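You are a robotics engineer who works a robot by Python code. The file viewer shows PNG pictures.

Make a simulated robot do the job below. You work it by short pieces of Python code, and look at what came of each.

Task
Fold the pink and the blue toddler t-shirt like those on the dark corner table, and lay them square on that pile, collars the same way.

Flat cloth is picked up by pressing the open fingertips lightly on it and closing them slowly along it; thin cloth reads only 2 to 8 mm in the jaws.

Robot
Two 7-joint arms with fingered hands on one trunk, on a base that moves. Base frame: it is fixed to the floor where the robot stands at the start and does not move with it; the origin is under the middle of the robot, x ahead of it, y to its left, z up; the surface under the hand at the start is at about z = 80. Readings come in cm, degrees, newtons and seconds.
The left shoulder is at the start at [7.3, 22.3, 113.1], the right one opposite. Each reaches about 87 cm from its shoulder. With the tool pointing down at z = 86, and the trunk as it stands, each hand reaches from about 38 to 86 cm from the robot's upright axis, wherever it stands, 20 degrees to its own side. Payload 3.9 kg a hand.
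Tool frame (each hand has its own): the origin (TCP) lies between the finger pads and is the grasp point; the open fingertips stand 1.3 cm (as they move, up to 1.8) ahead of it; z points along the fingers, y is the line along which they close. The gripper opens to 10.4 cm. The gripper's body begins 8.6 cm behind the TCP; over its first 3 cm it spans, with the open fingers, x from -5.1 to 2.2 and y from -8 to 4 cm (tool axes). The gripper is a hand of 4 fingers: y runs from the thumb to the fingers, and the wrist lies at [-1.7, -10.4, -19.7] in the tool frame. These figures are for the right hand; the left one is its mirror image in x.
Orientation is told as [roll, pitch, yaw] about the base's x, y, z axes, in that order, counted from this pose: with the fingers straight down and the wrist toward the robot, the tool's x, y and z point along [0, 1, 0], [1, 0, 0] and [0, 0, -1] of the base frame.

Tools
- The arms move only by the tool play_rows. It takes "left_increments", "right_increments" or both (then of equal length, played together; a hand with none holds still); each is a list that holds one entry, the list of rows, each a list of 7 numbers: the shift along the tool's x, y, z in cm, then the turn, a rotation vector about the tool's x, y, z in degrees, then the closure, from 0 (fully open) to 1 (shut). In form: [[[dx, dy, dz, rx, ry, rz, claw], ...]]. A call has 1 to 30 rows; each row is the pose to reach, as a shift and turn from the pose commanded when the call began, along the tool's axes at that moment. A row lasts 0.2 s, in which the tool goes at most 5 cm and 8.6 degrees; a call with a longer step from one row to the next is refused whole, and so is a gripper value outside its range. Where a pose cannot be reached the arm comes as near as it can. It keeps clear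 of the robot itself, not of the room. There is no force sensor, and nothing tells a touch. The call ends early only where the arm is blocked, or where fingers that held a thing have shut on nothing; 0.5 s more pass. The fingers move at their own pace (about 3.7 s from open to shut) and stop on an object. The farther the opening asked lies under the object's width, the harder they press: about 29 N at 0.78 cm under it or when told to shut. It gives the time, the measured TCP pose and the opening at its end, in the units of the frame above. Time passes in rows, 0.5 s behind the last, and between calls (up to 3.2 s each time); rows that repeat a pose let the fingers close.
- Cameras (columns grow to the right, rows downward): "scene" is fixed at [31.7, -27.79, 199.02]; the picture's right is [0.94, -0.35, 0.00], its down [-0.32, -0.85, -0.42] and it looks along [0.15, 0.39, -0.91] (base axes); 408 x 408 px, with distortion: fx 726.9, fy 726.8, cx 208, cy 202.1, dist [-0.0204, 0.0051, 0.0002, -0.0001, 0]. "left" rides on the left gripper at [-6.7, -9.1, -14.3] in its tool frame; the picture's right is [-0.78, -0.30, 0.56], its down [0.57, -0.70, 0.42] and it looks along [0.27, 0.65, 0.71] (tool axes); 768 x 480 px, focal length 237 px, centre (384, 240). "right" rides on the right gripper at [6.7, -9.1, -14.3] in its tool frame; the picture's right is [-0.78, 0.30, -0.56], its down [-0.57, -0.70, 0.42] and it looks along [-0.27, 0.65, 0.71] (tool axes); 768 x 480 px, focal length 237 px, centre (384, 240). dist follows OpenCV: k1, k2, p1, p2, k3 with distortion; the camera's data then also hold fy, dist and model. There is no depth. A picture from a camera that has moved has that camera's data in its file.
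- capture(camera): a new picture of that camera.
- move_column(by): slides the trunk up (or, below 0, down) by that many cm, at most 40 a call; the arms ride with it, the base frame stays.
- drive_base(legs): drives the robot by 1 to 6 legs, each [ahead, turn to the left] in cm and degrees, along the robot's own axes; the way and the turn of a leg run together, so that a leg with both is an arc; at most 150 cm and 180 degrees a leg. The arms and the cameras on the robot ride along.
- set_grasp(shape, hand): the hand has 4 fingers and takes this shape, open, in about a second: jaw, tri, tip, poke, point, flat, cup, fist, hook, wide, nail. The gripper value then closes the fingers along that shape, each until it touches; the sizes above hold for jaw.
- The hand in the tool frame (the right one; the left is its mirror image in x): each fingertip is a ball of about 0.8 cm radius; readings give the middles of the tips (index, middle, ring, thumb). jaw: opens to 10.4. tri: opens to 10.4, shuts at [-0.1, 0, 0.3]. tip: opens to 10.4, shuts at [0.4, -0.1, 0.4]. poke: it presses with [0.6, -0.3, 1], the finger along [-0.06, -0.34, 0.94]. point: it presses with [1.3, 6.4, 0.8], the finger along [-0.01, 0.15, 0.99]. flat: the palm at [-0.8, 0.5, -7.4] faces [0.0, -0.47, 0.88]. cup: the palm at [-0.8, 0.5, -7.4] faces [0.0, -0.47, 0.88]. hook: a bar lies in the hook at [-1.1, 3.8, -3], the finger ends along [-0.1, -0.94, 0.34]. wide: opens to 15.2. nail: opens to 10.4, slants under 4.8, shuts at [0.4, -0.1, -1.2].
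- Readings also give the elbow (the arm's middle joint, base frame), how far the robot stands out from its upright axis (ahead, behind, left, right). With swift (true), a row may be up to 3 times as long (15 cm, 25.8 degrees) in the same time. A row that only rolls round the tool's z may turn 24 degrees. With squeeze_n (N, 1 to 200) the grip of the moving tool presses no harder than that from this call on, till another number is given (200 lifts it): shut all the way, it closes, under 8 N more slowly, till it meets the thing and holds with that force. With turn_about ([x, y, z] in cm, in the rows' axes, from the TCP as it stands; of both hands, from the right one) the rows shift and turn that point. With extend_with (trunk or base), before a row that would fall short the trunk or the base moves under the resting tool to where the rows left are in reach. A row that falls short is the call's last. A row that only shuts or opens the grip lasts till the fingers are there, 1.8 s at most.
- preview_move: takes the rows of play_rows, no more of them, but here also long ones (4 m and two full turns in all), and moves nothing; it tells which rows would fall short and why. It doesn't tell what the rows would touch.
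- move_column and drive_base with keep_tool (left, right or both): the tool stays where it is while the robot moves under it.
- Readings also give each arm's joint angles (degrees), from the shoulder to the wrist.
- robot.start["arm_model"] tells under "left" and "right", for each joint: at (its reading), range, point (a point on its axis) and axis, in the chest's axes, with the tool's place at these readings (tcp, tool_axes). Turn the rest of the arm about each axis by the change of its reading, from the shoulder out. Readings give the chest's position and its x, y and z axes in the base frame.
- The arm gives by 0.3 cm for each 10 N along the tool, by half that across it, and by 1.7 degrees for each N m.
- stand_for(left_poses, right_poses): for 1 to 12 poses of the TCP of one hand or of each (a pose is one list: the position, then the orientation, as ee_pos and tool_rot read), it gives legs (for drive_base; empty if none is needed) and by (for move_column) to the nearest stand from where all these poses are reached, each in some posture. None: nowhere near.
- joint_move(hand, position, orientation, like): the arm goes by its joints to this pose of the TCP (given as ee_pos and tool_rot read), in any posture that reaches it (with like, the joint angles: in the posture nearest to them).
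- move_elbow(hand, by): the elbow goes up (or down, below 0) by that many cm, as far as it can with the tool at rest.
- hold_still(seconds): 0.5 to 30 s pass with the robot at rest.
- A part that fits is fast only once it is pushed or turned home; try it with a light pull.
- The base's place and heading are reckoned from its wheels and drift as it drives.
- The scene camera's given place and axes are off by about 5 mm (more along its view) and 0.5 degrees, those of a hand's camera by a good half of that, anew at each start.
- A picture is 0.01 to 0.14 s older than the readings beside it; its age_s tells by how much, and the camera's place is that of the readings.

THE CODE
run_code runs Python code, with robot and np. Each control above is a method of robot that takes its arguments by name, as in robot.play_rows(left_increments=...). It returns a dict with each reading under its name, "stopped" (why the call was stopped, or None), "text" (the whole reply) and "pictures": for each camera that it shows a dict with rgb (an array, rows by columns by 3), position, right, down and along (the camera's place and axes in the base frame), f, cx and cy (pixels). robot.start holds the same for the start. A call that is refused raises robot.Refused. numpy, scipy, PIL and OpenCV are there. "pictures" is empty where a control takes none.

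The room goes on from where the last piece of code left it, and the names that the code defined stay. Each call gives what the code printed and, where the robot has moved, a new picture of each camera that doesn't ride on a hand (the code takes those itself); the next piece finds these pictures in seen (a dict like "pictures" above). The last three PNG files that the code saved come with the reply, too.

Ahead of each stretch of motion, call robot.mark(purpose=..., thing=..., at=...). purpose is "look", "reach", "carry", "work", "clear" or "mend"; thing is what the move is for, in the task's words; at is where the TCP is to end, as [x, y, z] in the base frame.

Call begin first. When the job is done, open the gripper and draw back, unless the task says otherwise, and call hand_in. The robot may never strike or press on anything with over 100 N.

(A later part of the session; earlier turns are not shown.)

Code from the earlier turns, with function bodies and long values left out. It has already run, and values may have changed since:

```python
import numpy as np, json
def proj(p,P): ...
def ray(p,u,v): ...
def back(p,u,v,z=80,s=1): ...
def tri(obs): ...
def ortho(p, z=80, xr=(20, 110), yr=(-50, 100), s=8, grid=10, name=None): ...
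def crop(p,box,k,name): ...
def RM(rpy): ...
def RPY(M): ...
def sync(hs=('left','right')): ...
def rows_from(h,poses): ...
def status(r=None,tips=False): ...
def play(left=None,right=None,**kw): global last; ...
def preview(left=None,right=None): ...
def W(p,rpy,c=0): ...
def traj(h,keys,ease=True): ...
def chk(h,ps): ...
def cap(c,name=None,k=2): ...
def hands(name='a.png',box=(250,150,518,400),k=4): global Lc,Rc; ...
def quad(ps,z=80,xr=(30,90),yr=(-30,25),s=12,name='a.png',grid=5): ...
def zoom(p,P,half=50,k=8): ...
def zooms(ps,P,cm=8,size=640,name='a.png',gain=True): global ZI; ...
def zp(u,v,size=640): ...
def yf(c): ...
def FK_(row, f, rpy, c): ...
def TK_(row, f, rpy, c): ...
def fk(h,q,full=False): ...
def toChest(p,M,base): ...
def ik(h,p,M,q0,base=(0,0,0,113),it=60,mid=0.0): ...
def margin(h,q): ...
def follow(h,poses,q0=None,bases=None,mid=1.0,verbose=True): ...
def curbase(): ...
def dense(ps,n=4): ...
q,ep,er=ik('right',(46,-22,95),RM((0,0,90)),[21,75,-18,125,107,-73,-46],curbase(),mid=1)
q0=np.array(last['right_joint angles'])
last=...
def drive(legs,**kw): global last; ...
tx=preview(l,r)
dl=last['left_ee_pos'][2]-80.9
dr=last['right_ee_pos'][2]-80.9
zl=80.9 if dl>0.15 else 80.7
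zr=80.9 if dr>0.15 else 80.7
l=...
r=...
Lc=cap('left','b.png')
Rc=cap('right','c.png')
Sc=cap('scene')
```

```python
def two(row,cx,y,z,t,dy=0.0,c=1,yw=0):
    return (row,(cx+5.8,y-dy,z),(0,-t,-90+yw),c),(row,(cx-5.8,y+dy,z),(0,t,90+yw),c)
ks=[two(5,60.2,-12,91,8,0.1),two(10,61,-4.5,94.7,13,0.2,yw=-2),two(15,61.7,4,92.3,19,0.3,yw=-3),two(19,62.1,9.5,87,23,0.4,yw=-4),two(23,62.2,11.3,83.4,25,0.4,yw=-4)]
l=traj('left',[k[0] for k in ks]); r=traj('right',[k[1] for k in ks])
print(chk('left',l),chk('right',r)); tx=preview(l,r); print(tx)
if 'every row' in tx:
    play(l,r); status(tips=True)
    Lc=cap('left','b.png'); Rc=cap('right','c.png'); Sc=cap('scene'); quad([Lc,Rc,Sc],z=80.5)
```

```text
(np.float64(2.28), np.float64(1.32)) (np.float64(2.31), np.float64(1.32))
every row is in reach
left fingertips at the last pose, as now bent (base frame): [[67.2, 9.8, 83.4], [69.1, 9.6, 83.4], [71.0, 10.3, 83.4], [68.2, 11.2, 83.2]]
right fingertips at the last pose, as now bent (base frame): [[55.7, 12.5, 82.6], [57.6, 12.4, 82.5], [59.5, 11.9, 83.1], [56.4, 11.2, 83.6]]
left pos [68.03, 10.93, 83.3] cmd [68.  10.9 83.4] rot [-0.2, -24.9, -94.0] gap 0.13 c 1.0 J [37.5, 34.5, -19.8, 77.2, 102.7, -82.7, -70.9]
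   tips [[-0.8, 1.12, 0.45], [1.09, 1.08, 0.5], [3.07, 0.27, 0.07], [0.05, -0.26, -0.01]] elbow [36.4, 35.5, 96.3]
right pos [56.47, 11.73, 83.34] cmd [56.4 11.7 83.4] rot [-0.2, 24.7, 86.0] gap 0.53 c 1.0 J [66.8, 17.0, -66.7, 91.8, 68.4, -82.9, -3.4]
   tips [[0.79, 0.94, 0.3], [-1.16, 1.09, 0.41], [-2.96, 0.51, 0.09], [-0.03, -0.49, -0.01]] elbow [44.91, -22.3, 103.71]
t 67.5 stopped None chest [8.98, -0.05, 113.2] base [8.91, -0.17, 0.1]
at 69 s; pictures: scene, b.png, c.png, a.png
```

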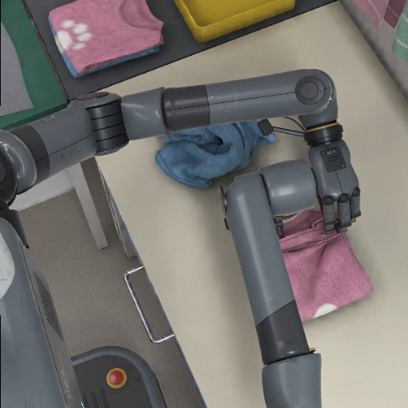

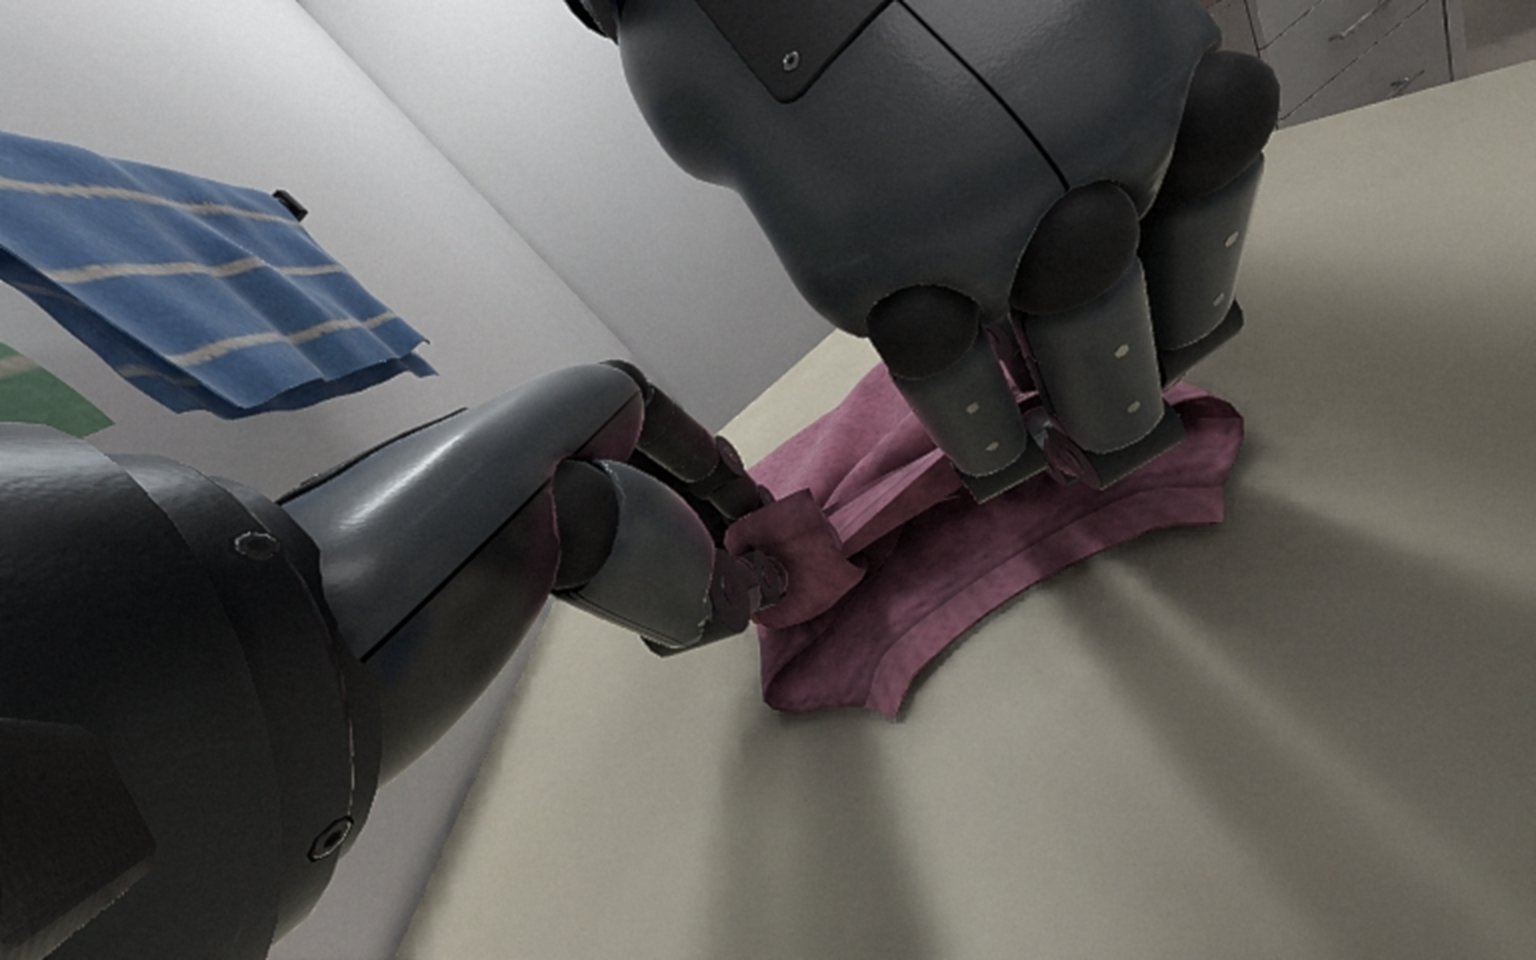

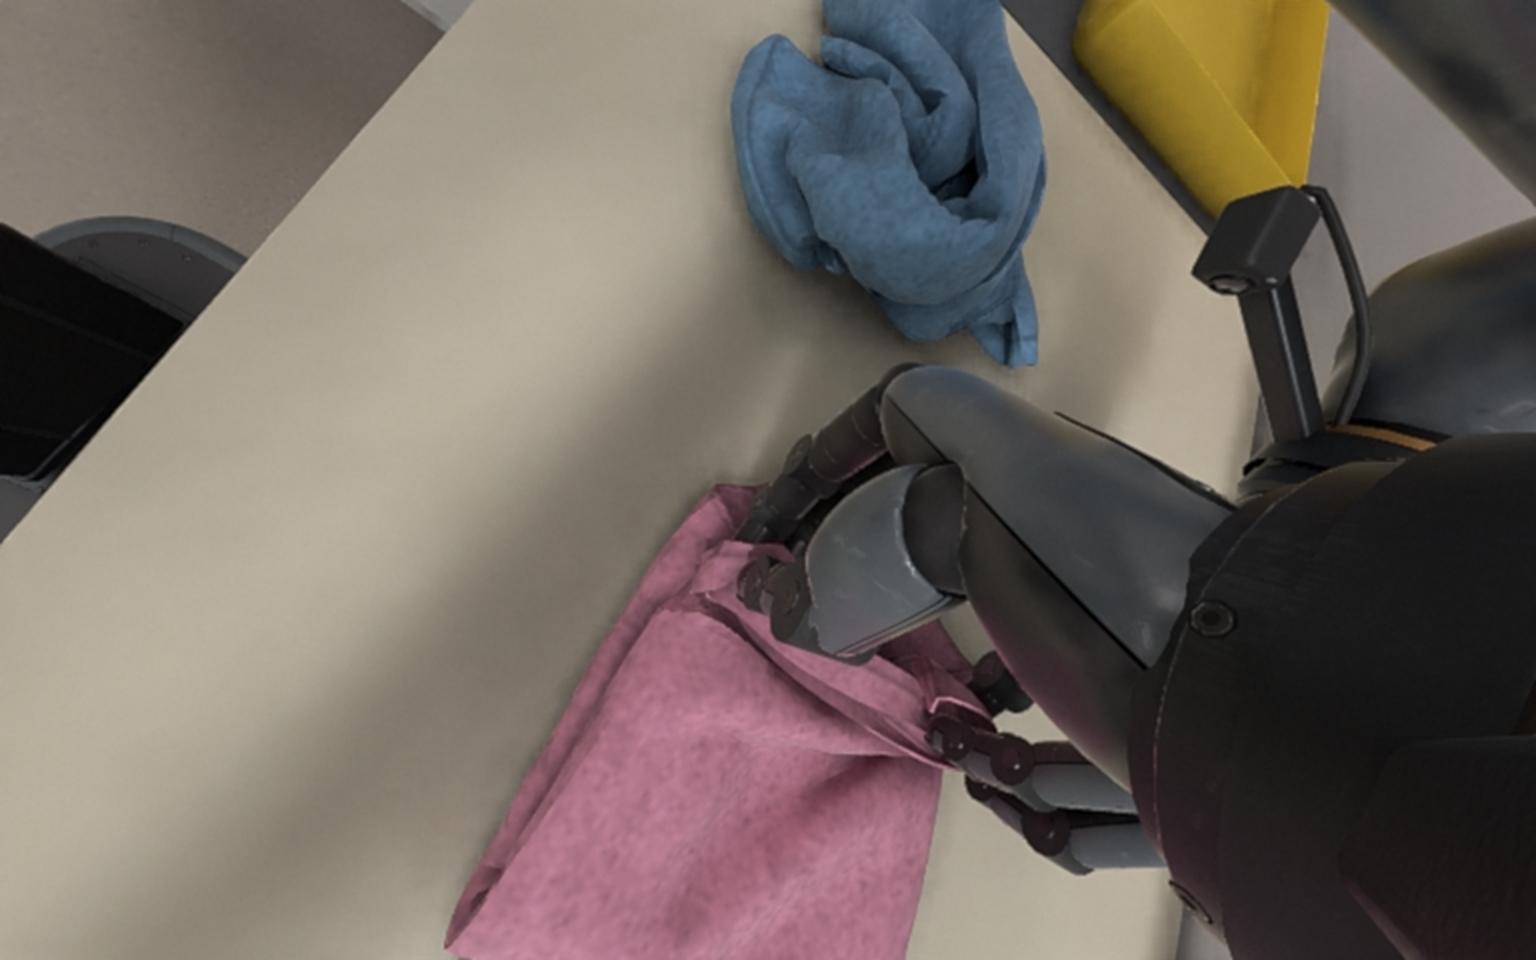

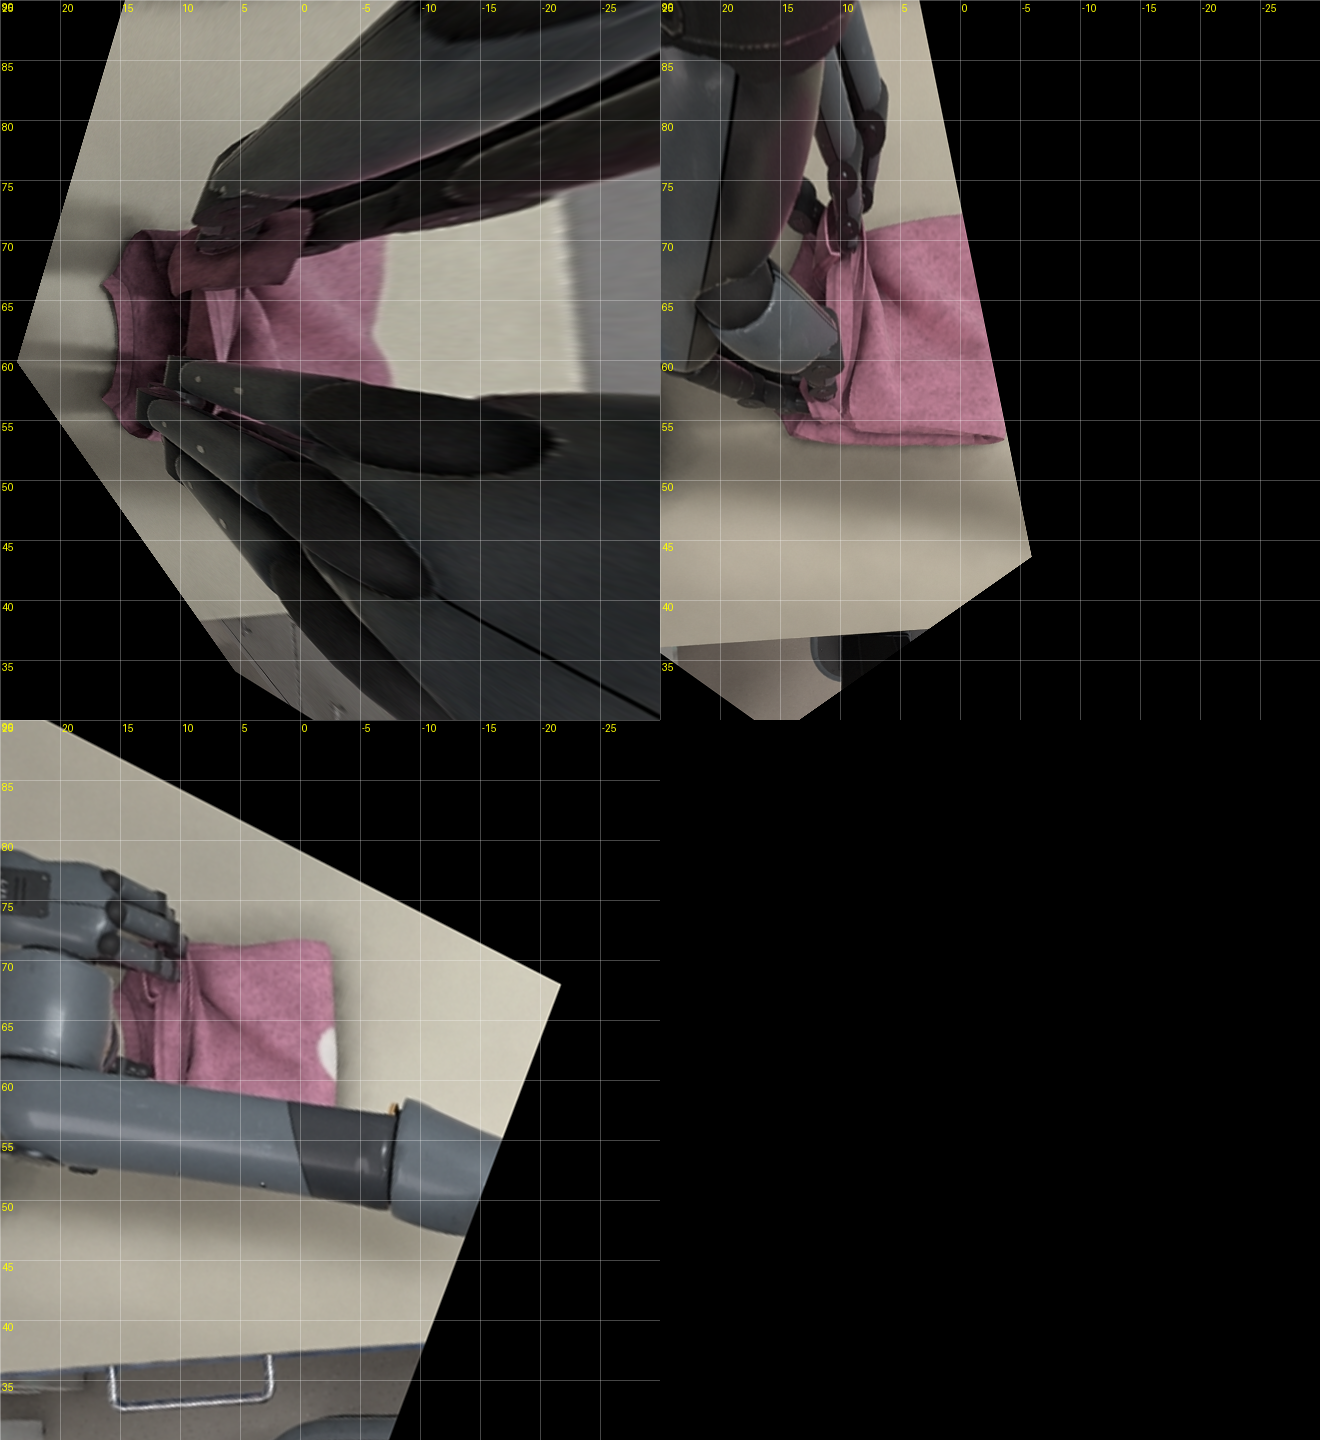

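```python
l=traj('left',[(2,(67.6,10.4,83.0),(0,-24,-94),1),FK_(6,(67.5,7.6,83.2),(0,-14,-94),0.72),FK_(11,(67.5,7.6,81.9),(0,10,-94),0.7),FK_(19,(67.8,13.6,81.8),(0,12,-94),0.7),FK_(23,(68,13.2,86),(0,5,-94),0.62)])
r=traj('right',[(2,(56.0,11.2,83.0),(0,24,86),1),TK_(6,(56,8.4,83.2),(0,14,86),0.72),TK_(11,(56,8.4,81.9),(0,-10,86),0.7),TK_(19,(56.3,14.3,81.8),(0,-12,86),0.7),TK_(23,(56.3,13.6,86),(0,-5,86),0.62)])
robot.mark(purpose='work',thing='pink t-shirt, smooth the hem',at=list(r[18][0]))
print(chk('left',l),chk('right',r)); tx=preview(l,r); print(tx)
if 'every row' in tx:
    play(l,r); status(tips=True)
    Lc=cap('left','b.png'); Rc=cap('right','c.png'); Sc=cap('scene'); quad([Lc,Rc,Sc],z=80.5,xr=(45,80),yr=(-10,25),s=20)
```

```text
(np.float64(1.36), np.float64(6.2)) (np.float64(1.36), np.float64(6.2))
every row is in reach
left fingertips at the last pose, as now bent (base frame): [[67.4, 15.0, 86.0], [69.3, 14.8, 86.0], [71.2, 15.5, 86.5], [68.4, 16.3, 86.6]]
right fingertips at the last pose, as now bent (base frame): [[55.8, 17.4, 86.3], [57.7, 17.4, 86.2], [59.6, 16.6, 86.4], [56.5, 15.8, 86.5]]
left pos [68.25, 15.93, 86.59] cmd [68.19 15.94 86.64] rot [-0.1, 4.9, -93.9] gap 3.97 c 0.62 J [46.1, 43.6, -31.2, 88.7, 87.4, -88.5, -54.1]
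   tips [[-0.97, 2.68, 0.44], [1.12, 2.81, 0.36], [3.23, 2.68, 0.15], [0.08, -2.8, 0.26]] elbow [38.41, 37.9, 101.31]
right pos [56.56, 16.41, 86.45] cmd [56.49 16.34 86.54] rot [0.0, -4.9, 86.0] gap 3.99 c 0.62 J [55.0, 23.3, -58.2, 102.7, 66.2, -61.3, -7.9]
   tips [[0.86, 2.67, 0.42], [-1.09, 2.86, 0.33], [-3.21, 2.79, 0.13], [-0.03, -2.89, 0.16]] elbow [42.31, -27.2, 99.5]
t 74.4 stopped None chest [8.98, -0.05, 113.17] base [8.91, -0.17, 0.1]
at 75 s; pictures: scene, b.png, c.png, a.png
```

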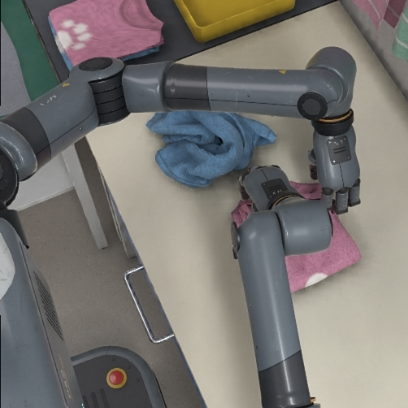

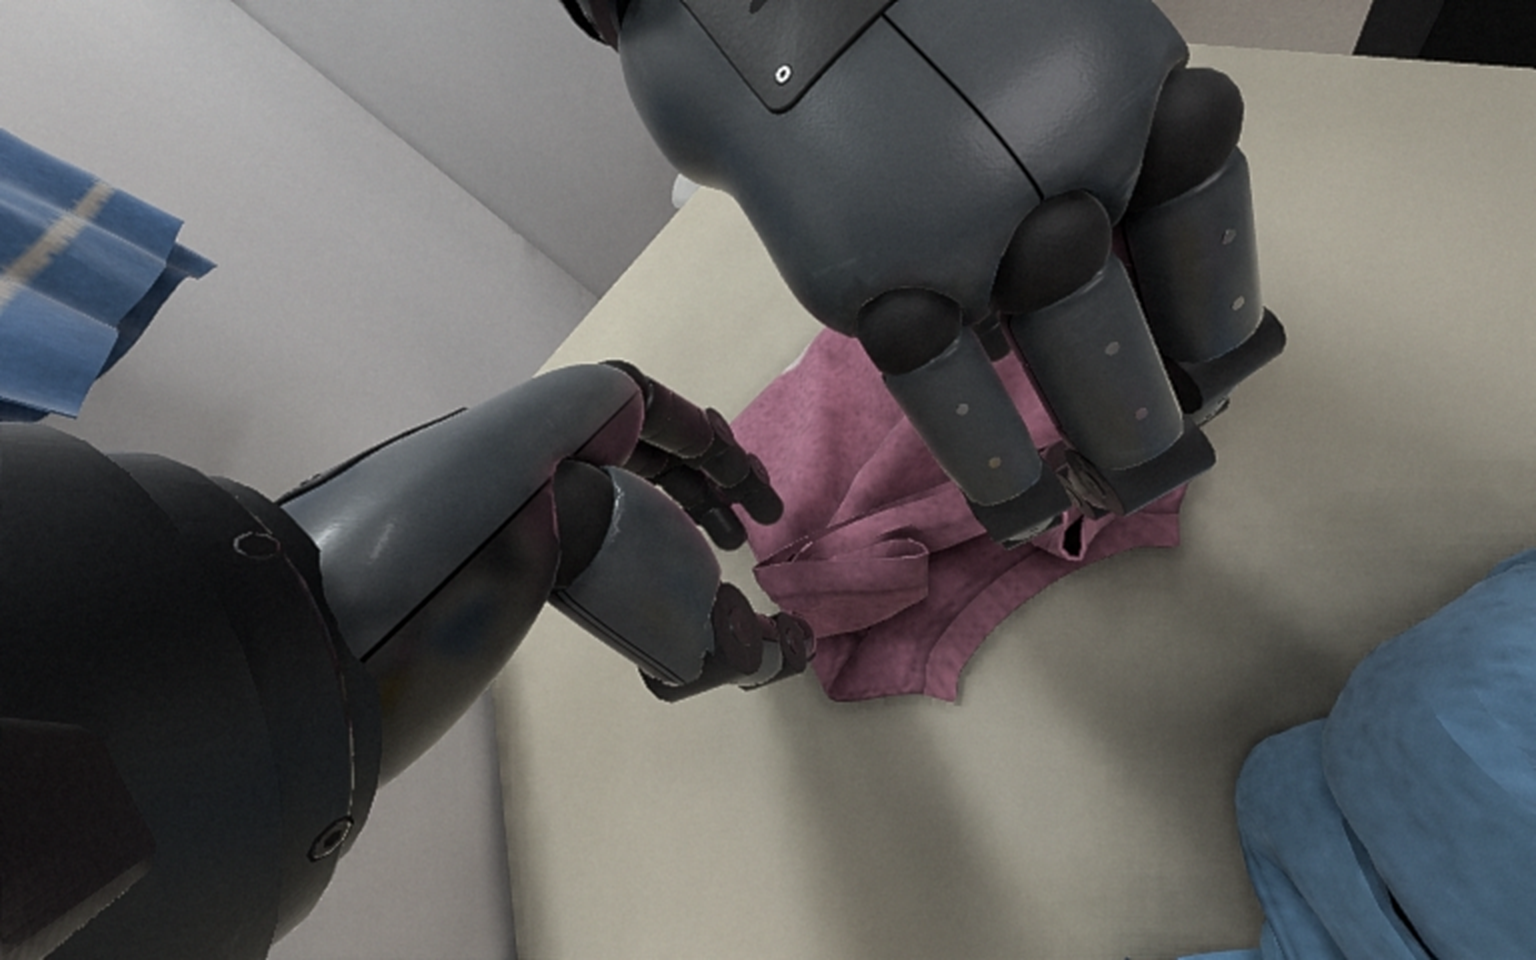

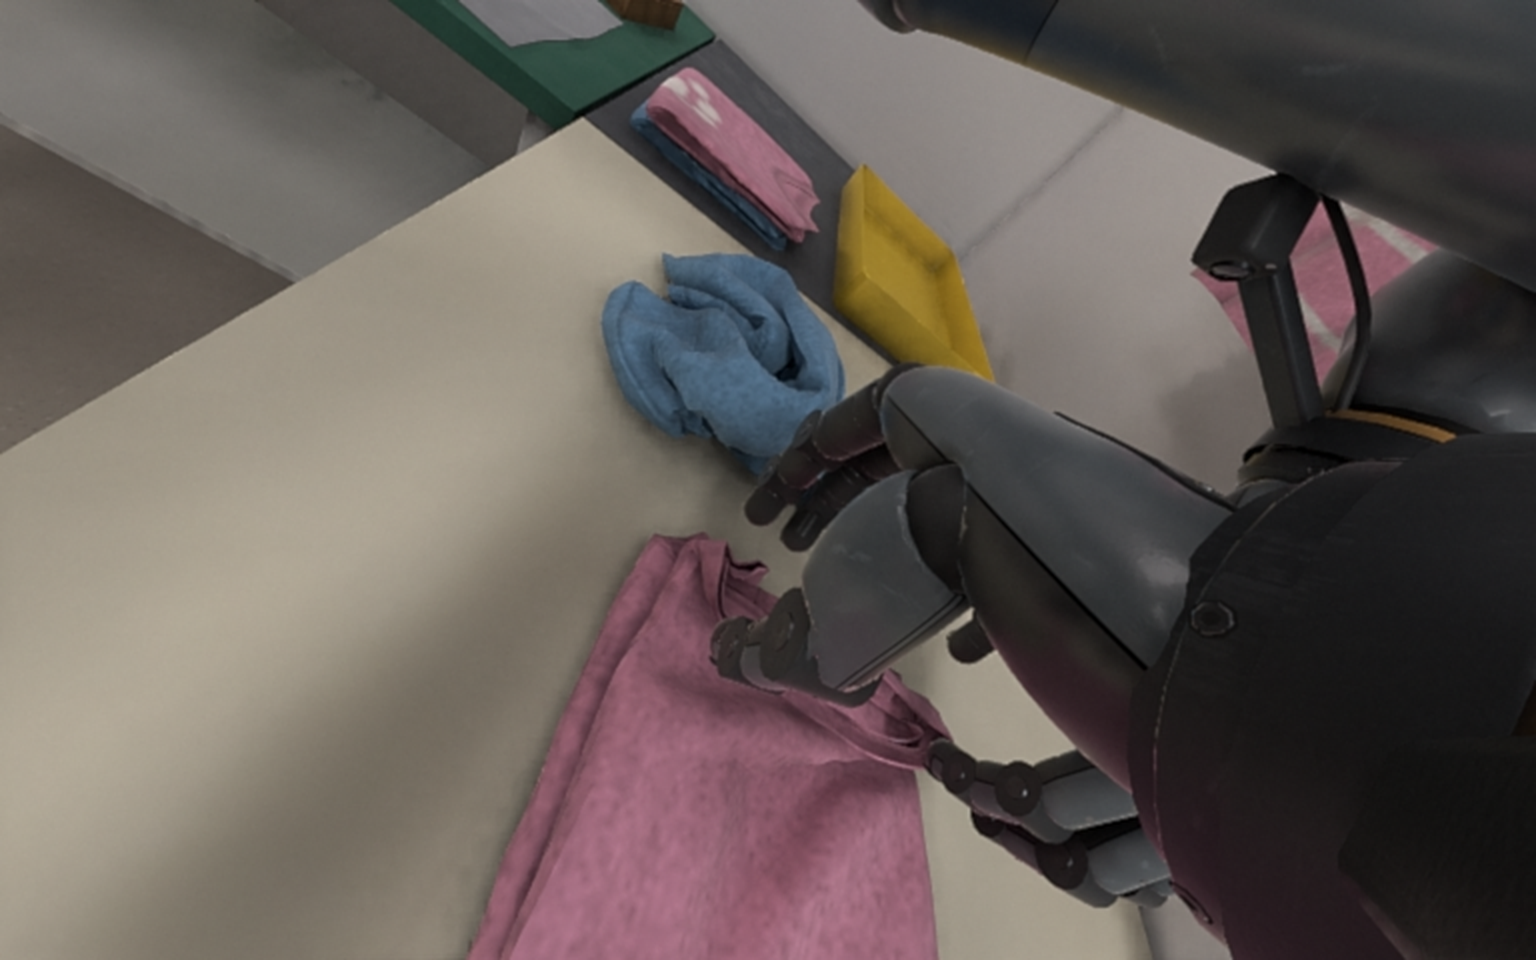

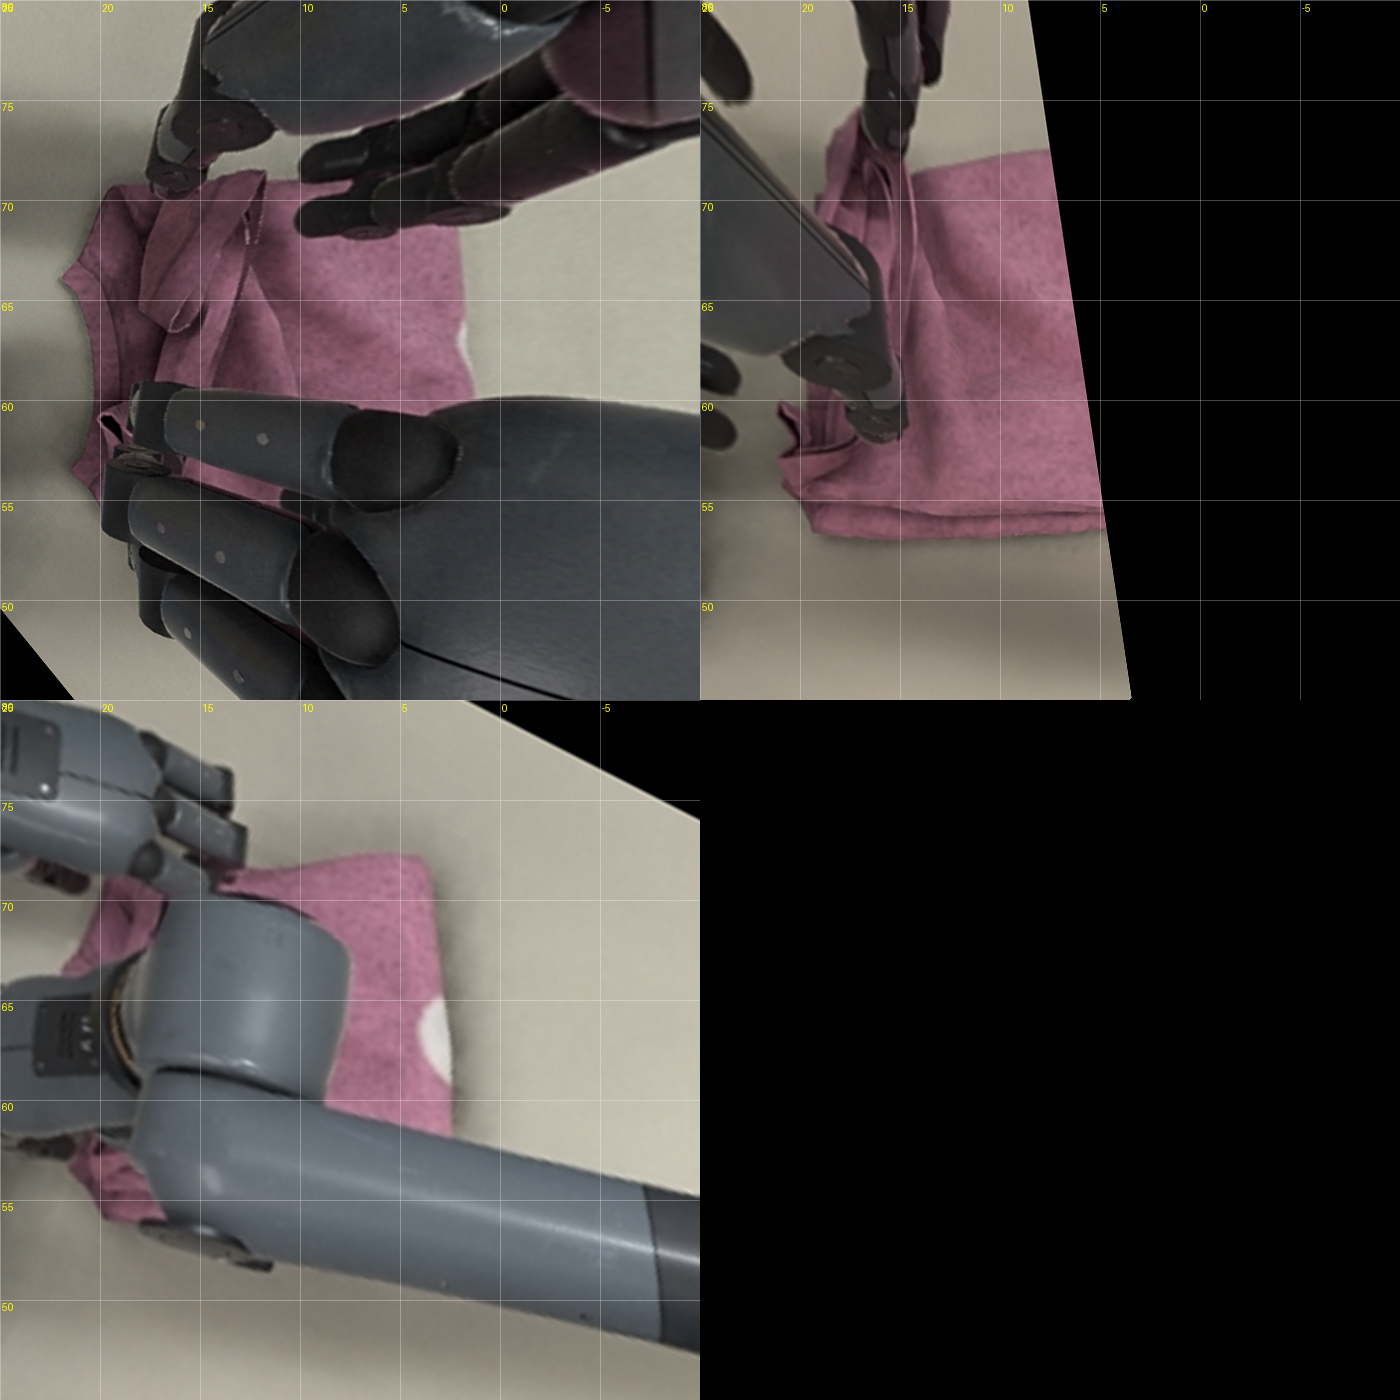

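```python
zooms([Lc,Rc],(66,16,81.5),cm=7,size=900,name='a.png')
ZA=ZI
zooms([Lc,Rc],(58,18,81.5),cm=6,size=900,name='b.png')
ZB=ZI
```

```text
at 75 s; pictures: a.png, b.png
```

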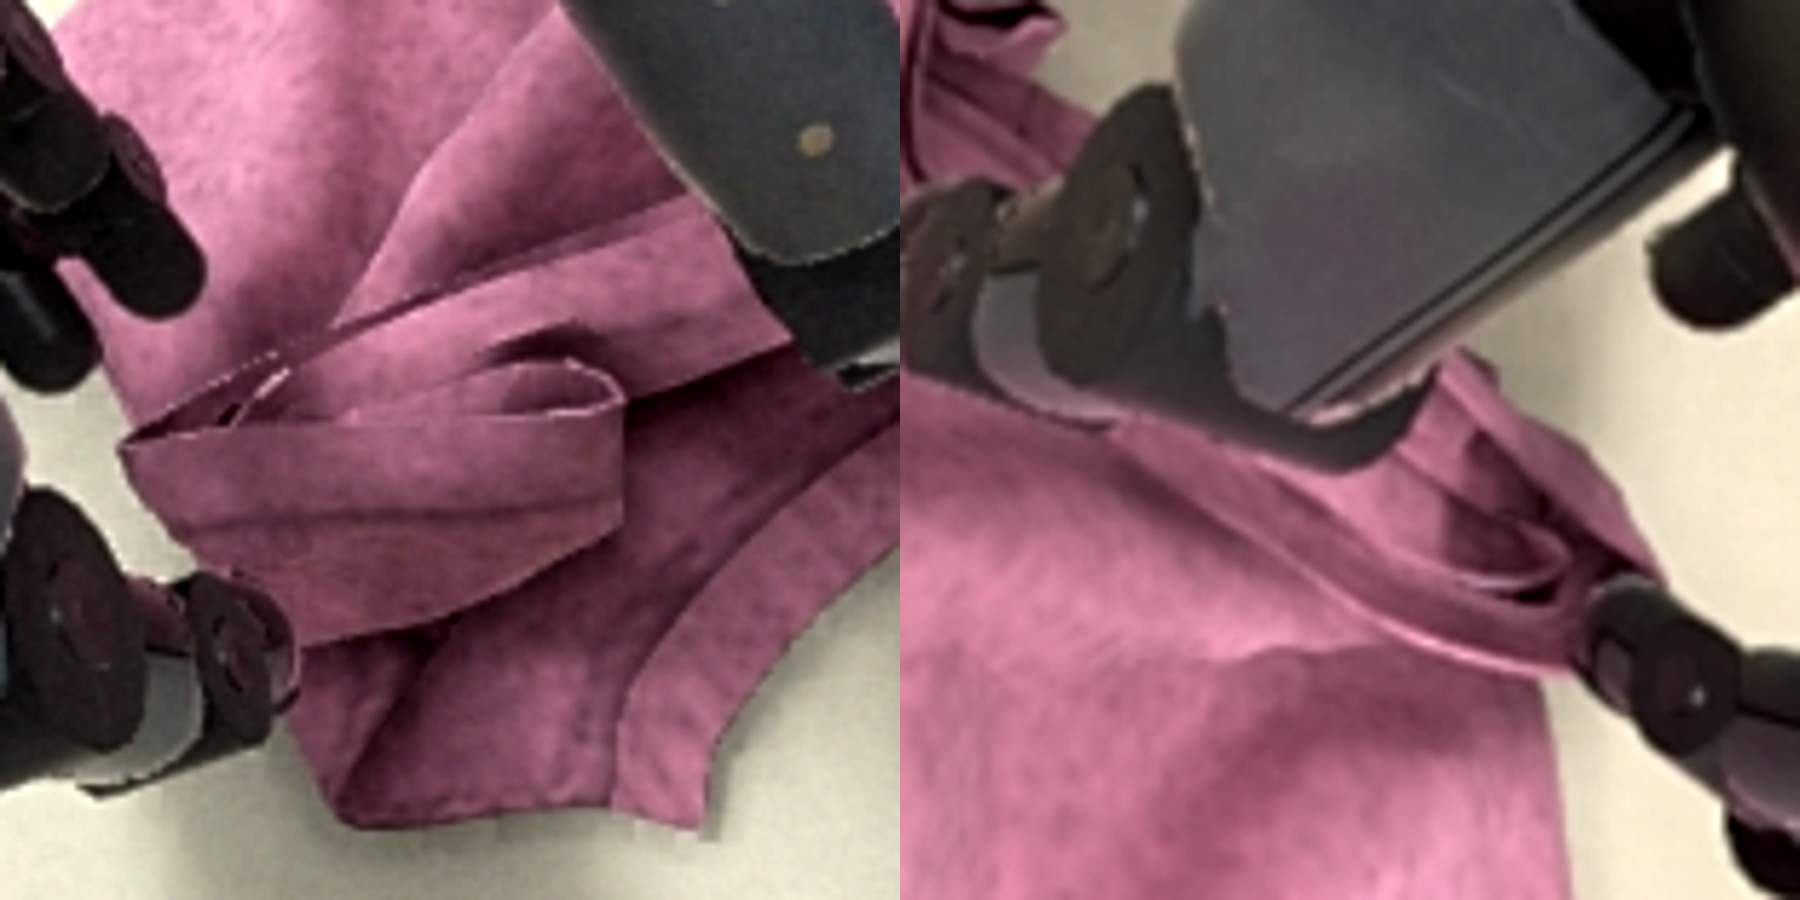

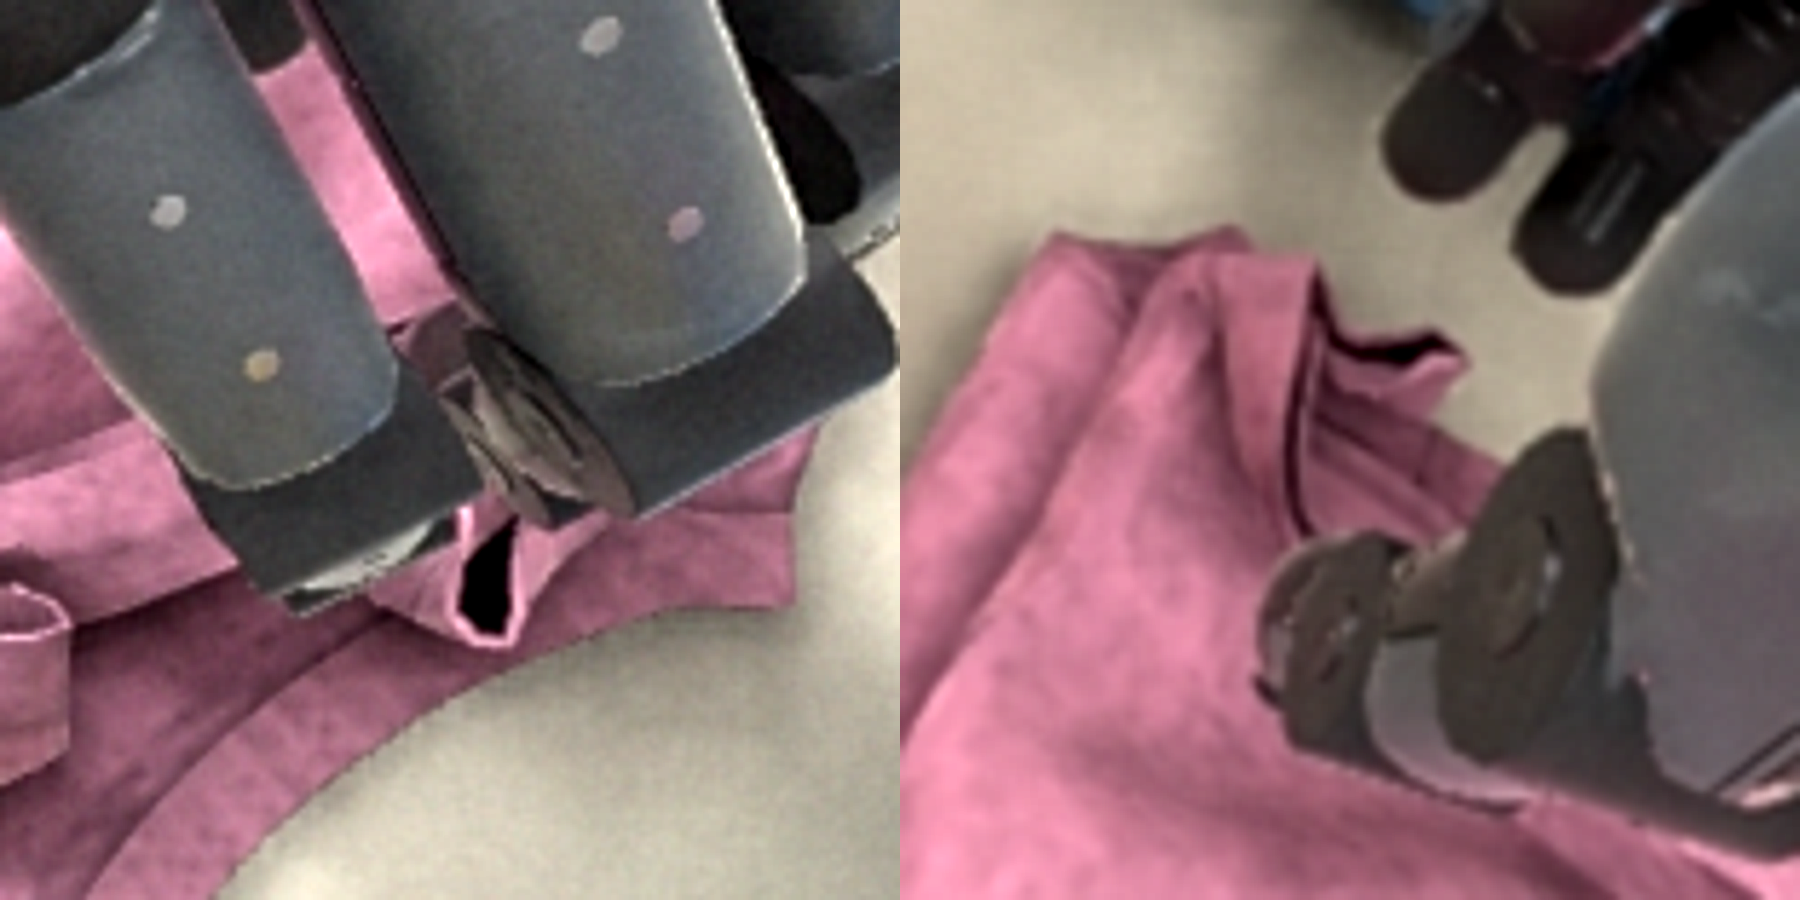

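```python
ZI=ZA
for nm,o in {'flap corner':[zp(618,395,900),zp(1452,350,900)],'inner':[zp(285,372,900),zp(1565,560,900)],'edge':[zp(278,353,900),zp(1480,662,900)],'wrinkle':[zp(420,180,900),zp(1240,655,900)]}.items(): print(nm,tri(o))
ZI=ZB
for nm,o in {'near flap corner':[zp(490,640,900),zp(1462,355,900)],'collar tip':[zp(793,603,900),zp(1240,230,900)]}.items(): print(nm,tri(o))
print(back(Lc,*zp(793,603,900)[1:],z=80),back(Rc,*zp(1240,230,900)[1:],z=80),back(Rc,*zp(1055,232,900)[1:],z=80.5))
ZI=ZA
print('far collar tip',back(Lc,*zp(697,828,900)[1:],z=80),'far shoulder',back(Lc,*zp(345,822,900)[1:],z=80.3))
for z in (82,83,84): print(z,'hem far corner',back(Lc,*zp(125,445,900)[1:],z=z))
```

```text
flap corner (array([63.99914282, 17.07490689, 84.44913673]), [np.float64(1.1), np.float64(1.1)])
inner (array([67.01480019, 14.58793458, 84.44141604]), [np.float64(0.25), np.float64(0.25)])
edge (array([67.29802324, 13.45651577, 82.80239923]), [np.float64(0.11), np.float64(0.11)])
wrinkle (array([63.73899873, 12.3611242 , 82.22463875]), [np.float64(0.09), np.float64(0.09)])
near flap corner (array([59.31260493, 20.22287237, 81.52454169]), [np.float64(0.05), np.float64(0.05)])
collar tip (array([56.1525907 , 21.42788418, 79.75608362]), [np.float64(0.09), np.float64(0.09)])
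[56.29148082 21.41169388 80.        ] [56.00385941 21.30460325 80.        ] [53.410138   19.37259883 80.5       ]
far collar tip [66.20897717 21.86853736 80.        ] far shoulder [70.73587858 19.37888659 80.3       ]
82 hem far corner [70.645148   12.69274141 82.        ]
83 hem far corner [70.20879074 13.27900207 83.        ]
84 hem far corner [69.77243348 13.86526274 84.        ]
at 75 s; pictures: none, as the robot has not moved
```

```python
robot.mark(purpose='reach',thing='pink t-shirt, shoulder corners',at=[55.8,18.1,81.1])
l=traj('left',[FK_(3,(68.2,11.5,85),(0,0,-92),0.66),FK_(6,(68.2,11.8,83.2),(0,-3,-92),0.66),FK_(10,(68.3,14.9,82.6),(0,-6,-92),0.66),(14,(68.4,17.6,81.1),(0,-6,-92),0.66)])
r=traj('right',[(6,(55.8,17.3,84.5),(0,3,88),0.66),(10,(55.8,18.0,83),(0,6,88),0.66),(14,(55.8,18.1,81.1),(0,6,88),0.66)])
play(l,r); status(tips=True)
hands('a.png')
```

```text
left pos [68.48, 17.58, 81.29] cmd [68.4 17.6 81.1] rot [0.0, -6.1, -92.0] gap 3.65 c 0.66 J [39.1, 41.6, -26.3, 81.1, 92.4, -83.4, -65.4]
   tips [[-0.9, 2.48, 0.37], [1.05, 2.61, 0.42], [3.17, 2.51, 0.12], [0.03, -2.65, 0.32]] elbow [36.29, 38.11, 98.5]
right pos [55.82, 18.1, 81.27] cmd [55.8 18.1 81.1] rot [0.1, 6.1, 87.9] gap 3.44 c 0.66 J [59.8, 15.2, -65.4, 91.6, 64.7, -65.4, -7.7]
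   tips [[0.91, 2.39, 0.41], [-1.08, 2.46, 0.4], [-3.12, 2.24, 0.09], [-0.01, -2.54, 0.3]] elbow [43.21, -22.5, 100.19]
t 77.8 stopped None chest [8.9, -0.05, 113.18] base [8.91, -0.17, 0.1]
at 78 s; pictures: scene, a.png
```

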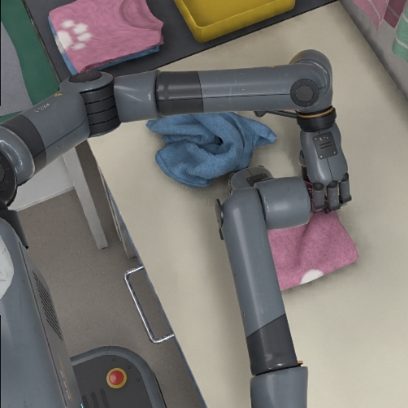

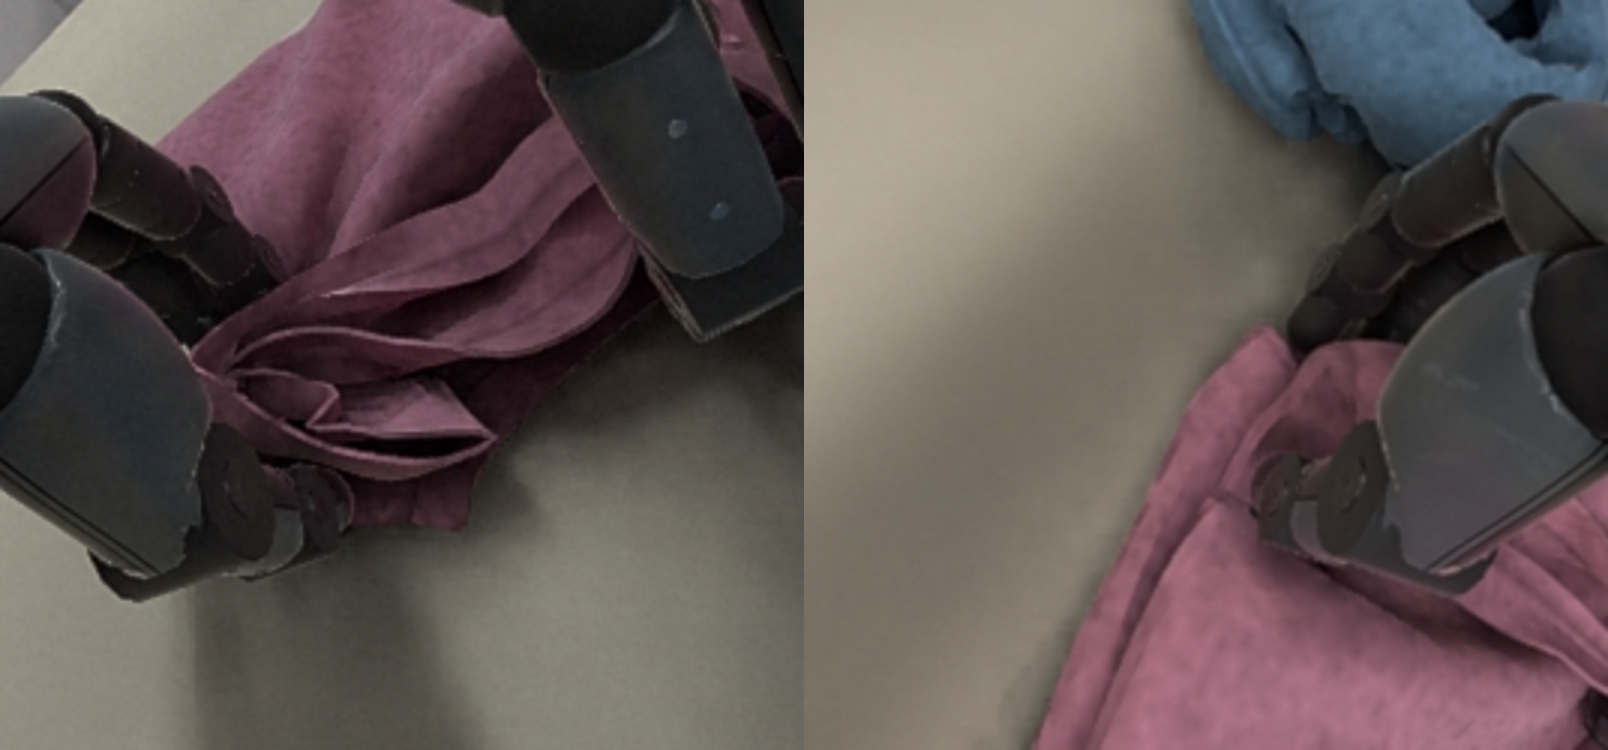

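```python
print(back(Lc,443.3,326.7,80))
robot.mark(purpose='carry',thing='pink t-shirt, folded',at=[54,61,85])
l=traj('left',[(1,(68.4,17.6,81.0),(0,-6,-92),0.68),(9,(68.4,17.0,80.95),(0,-3,-92),1),(12,(68.4,17.0,80.95),(0,-3,-92),1),(18,(68.4,16,87),(0,0,-92),1)])
r=traj('right',[(1,(55.8,18.1,81.0),(0,6,88),0.68),(9,(55.8,17.5,80.95),(0,3,88),1),(12,(55.8,17.5,80.95),(0,3,88),1),(18,(55.8,16.5,87),(0,0,88),1)])
play(l,r); status(tips=True)
Lc=cap('left','b.png'); Rc=cap('right','c.png')
```

```text
[66.1282005  21.88383682 80.        ]
left pos [68.51, 16.07, 86.93] cmd [68.4 16.  87. ] rot [-0.2, -0.3, -91.8] gap 0.47 c 1.0 J [44.0, 43.2, -27.4, 87.7, 89.8, -87.3, -54.9]
   tips [[-0.77, 1.4, 0.48], [1.05, 1.04, 0.4], [2.97, 0.5, 0.05], [-0.08, -0.35, 0.02]] elbow [37.79, 38.11, 100.6]
right pos [55.9, 16.54, 86.92] cmd [55.8 16.5 87. ] rot [0.1, 0.1, 87.8] gap 0.59 c 1.0 J [58.5, 21.5, -59.1, 101.2, 67.7, -66.3, -7.2]
   tips [[0.8, 0.96, 0.37], [-1.07, 1.3, 0.41], [-2.97, 0.51, 0.02], [-0.13, -0.5, 0.05]] elbow [43.21, -25.79, 100.79]
t 82.2 stopped None chest [8.98, 0.0, 113.18] base [8.91, -0.17, 0.1]
at 82 s; pictures: scene, b.png, c.png
```

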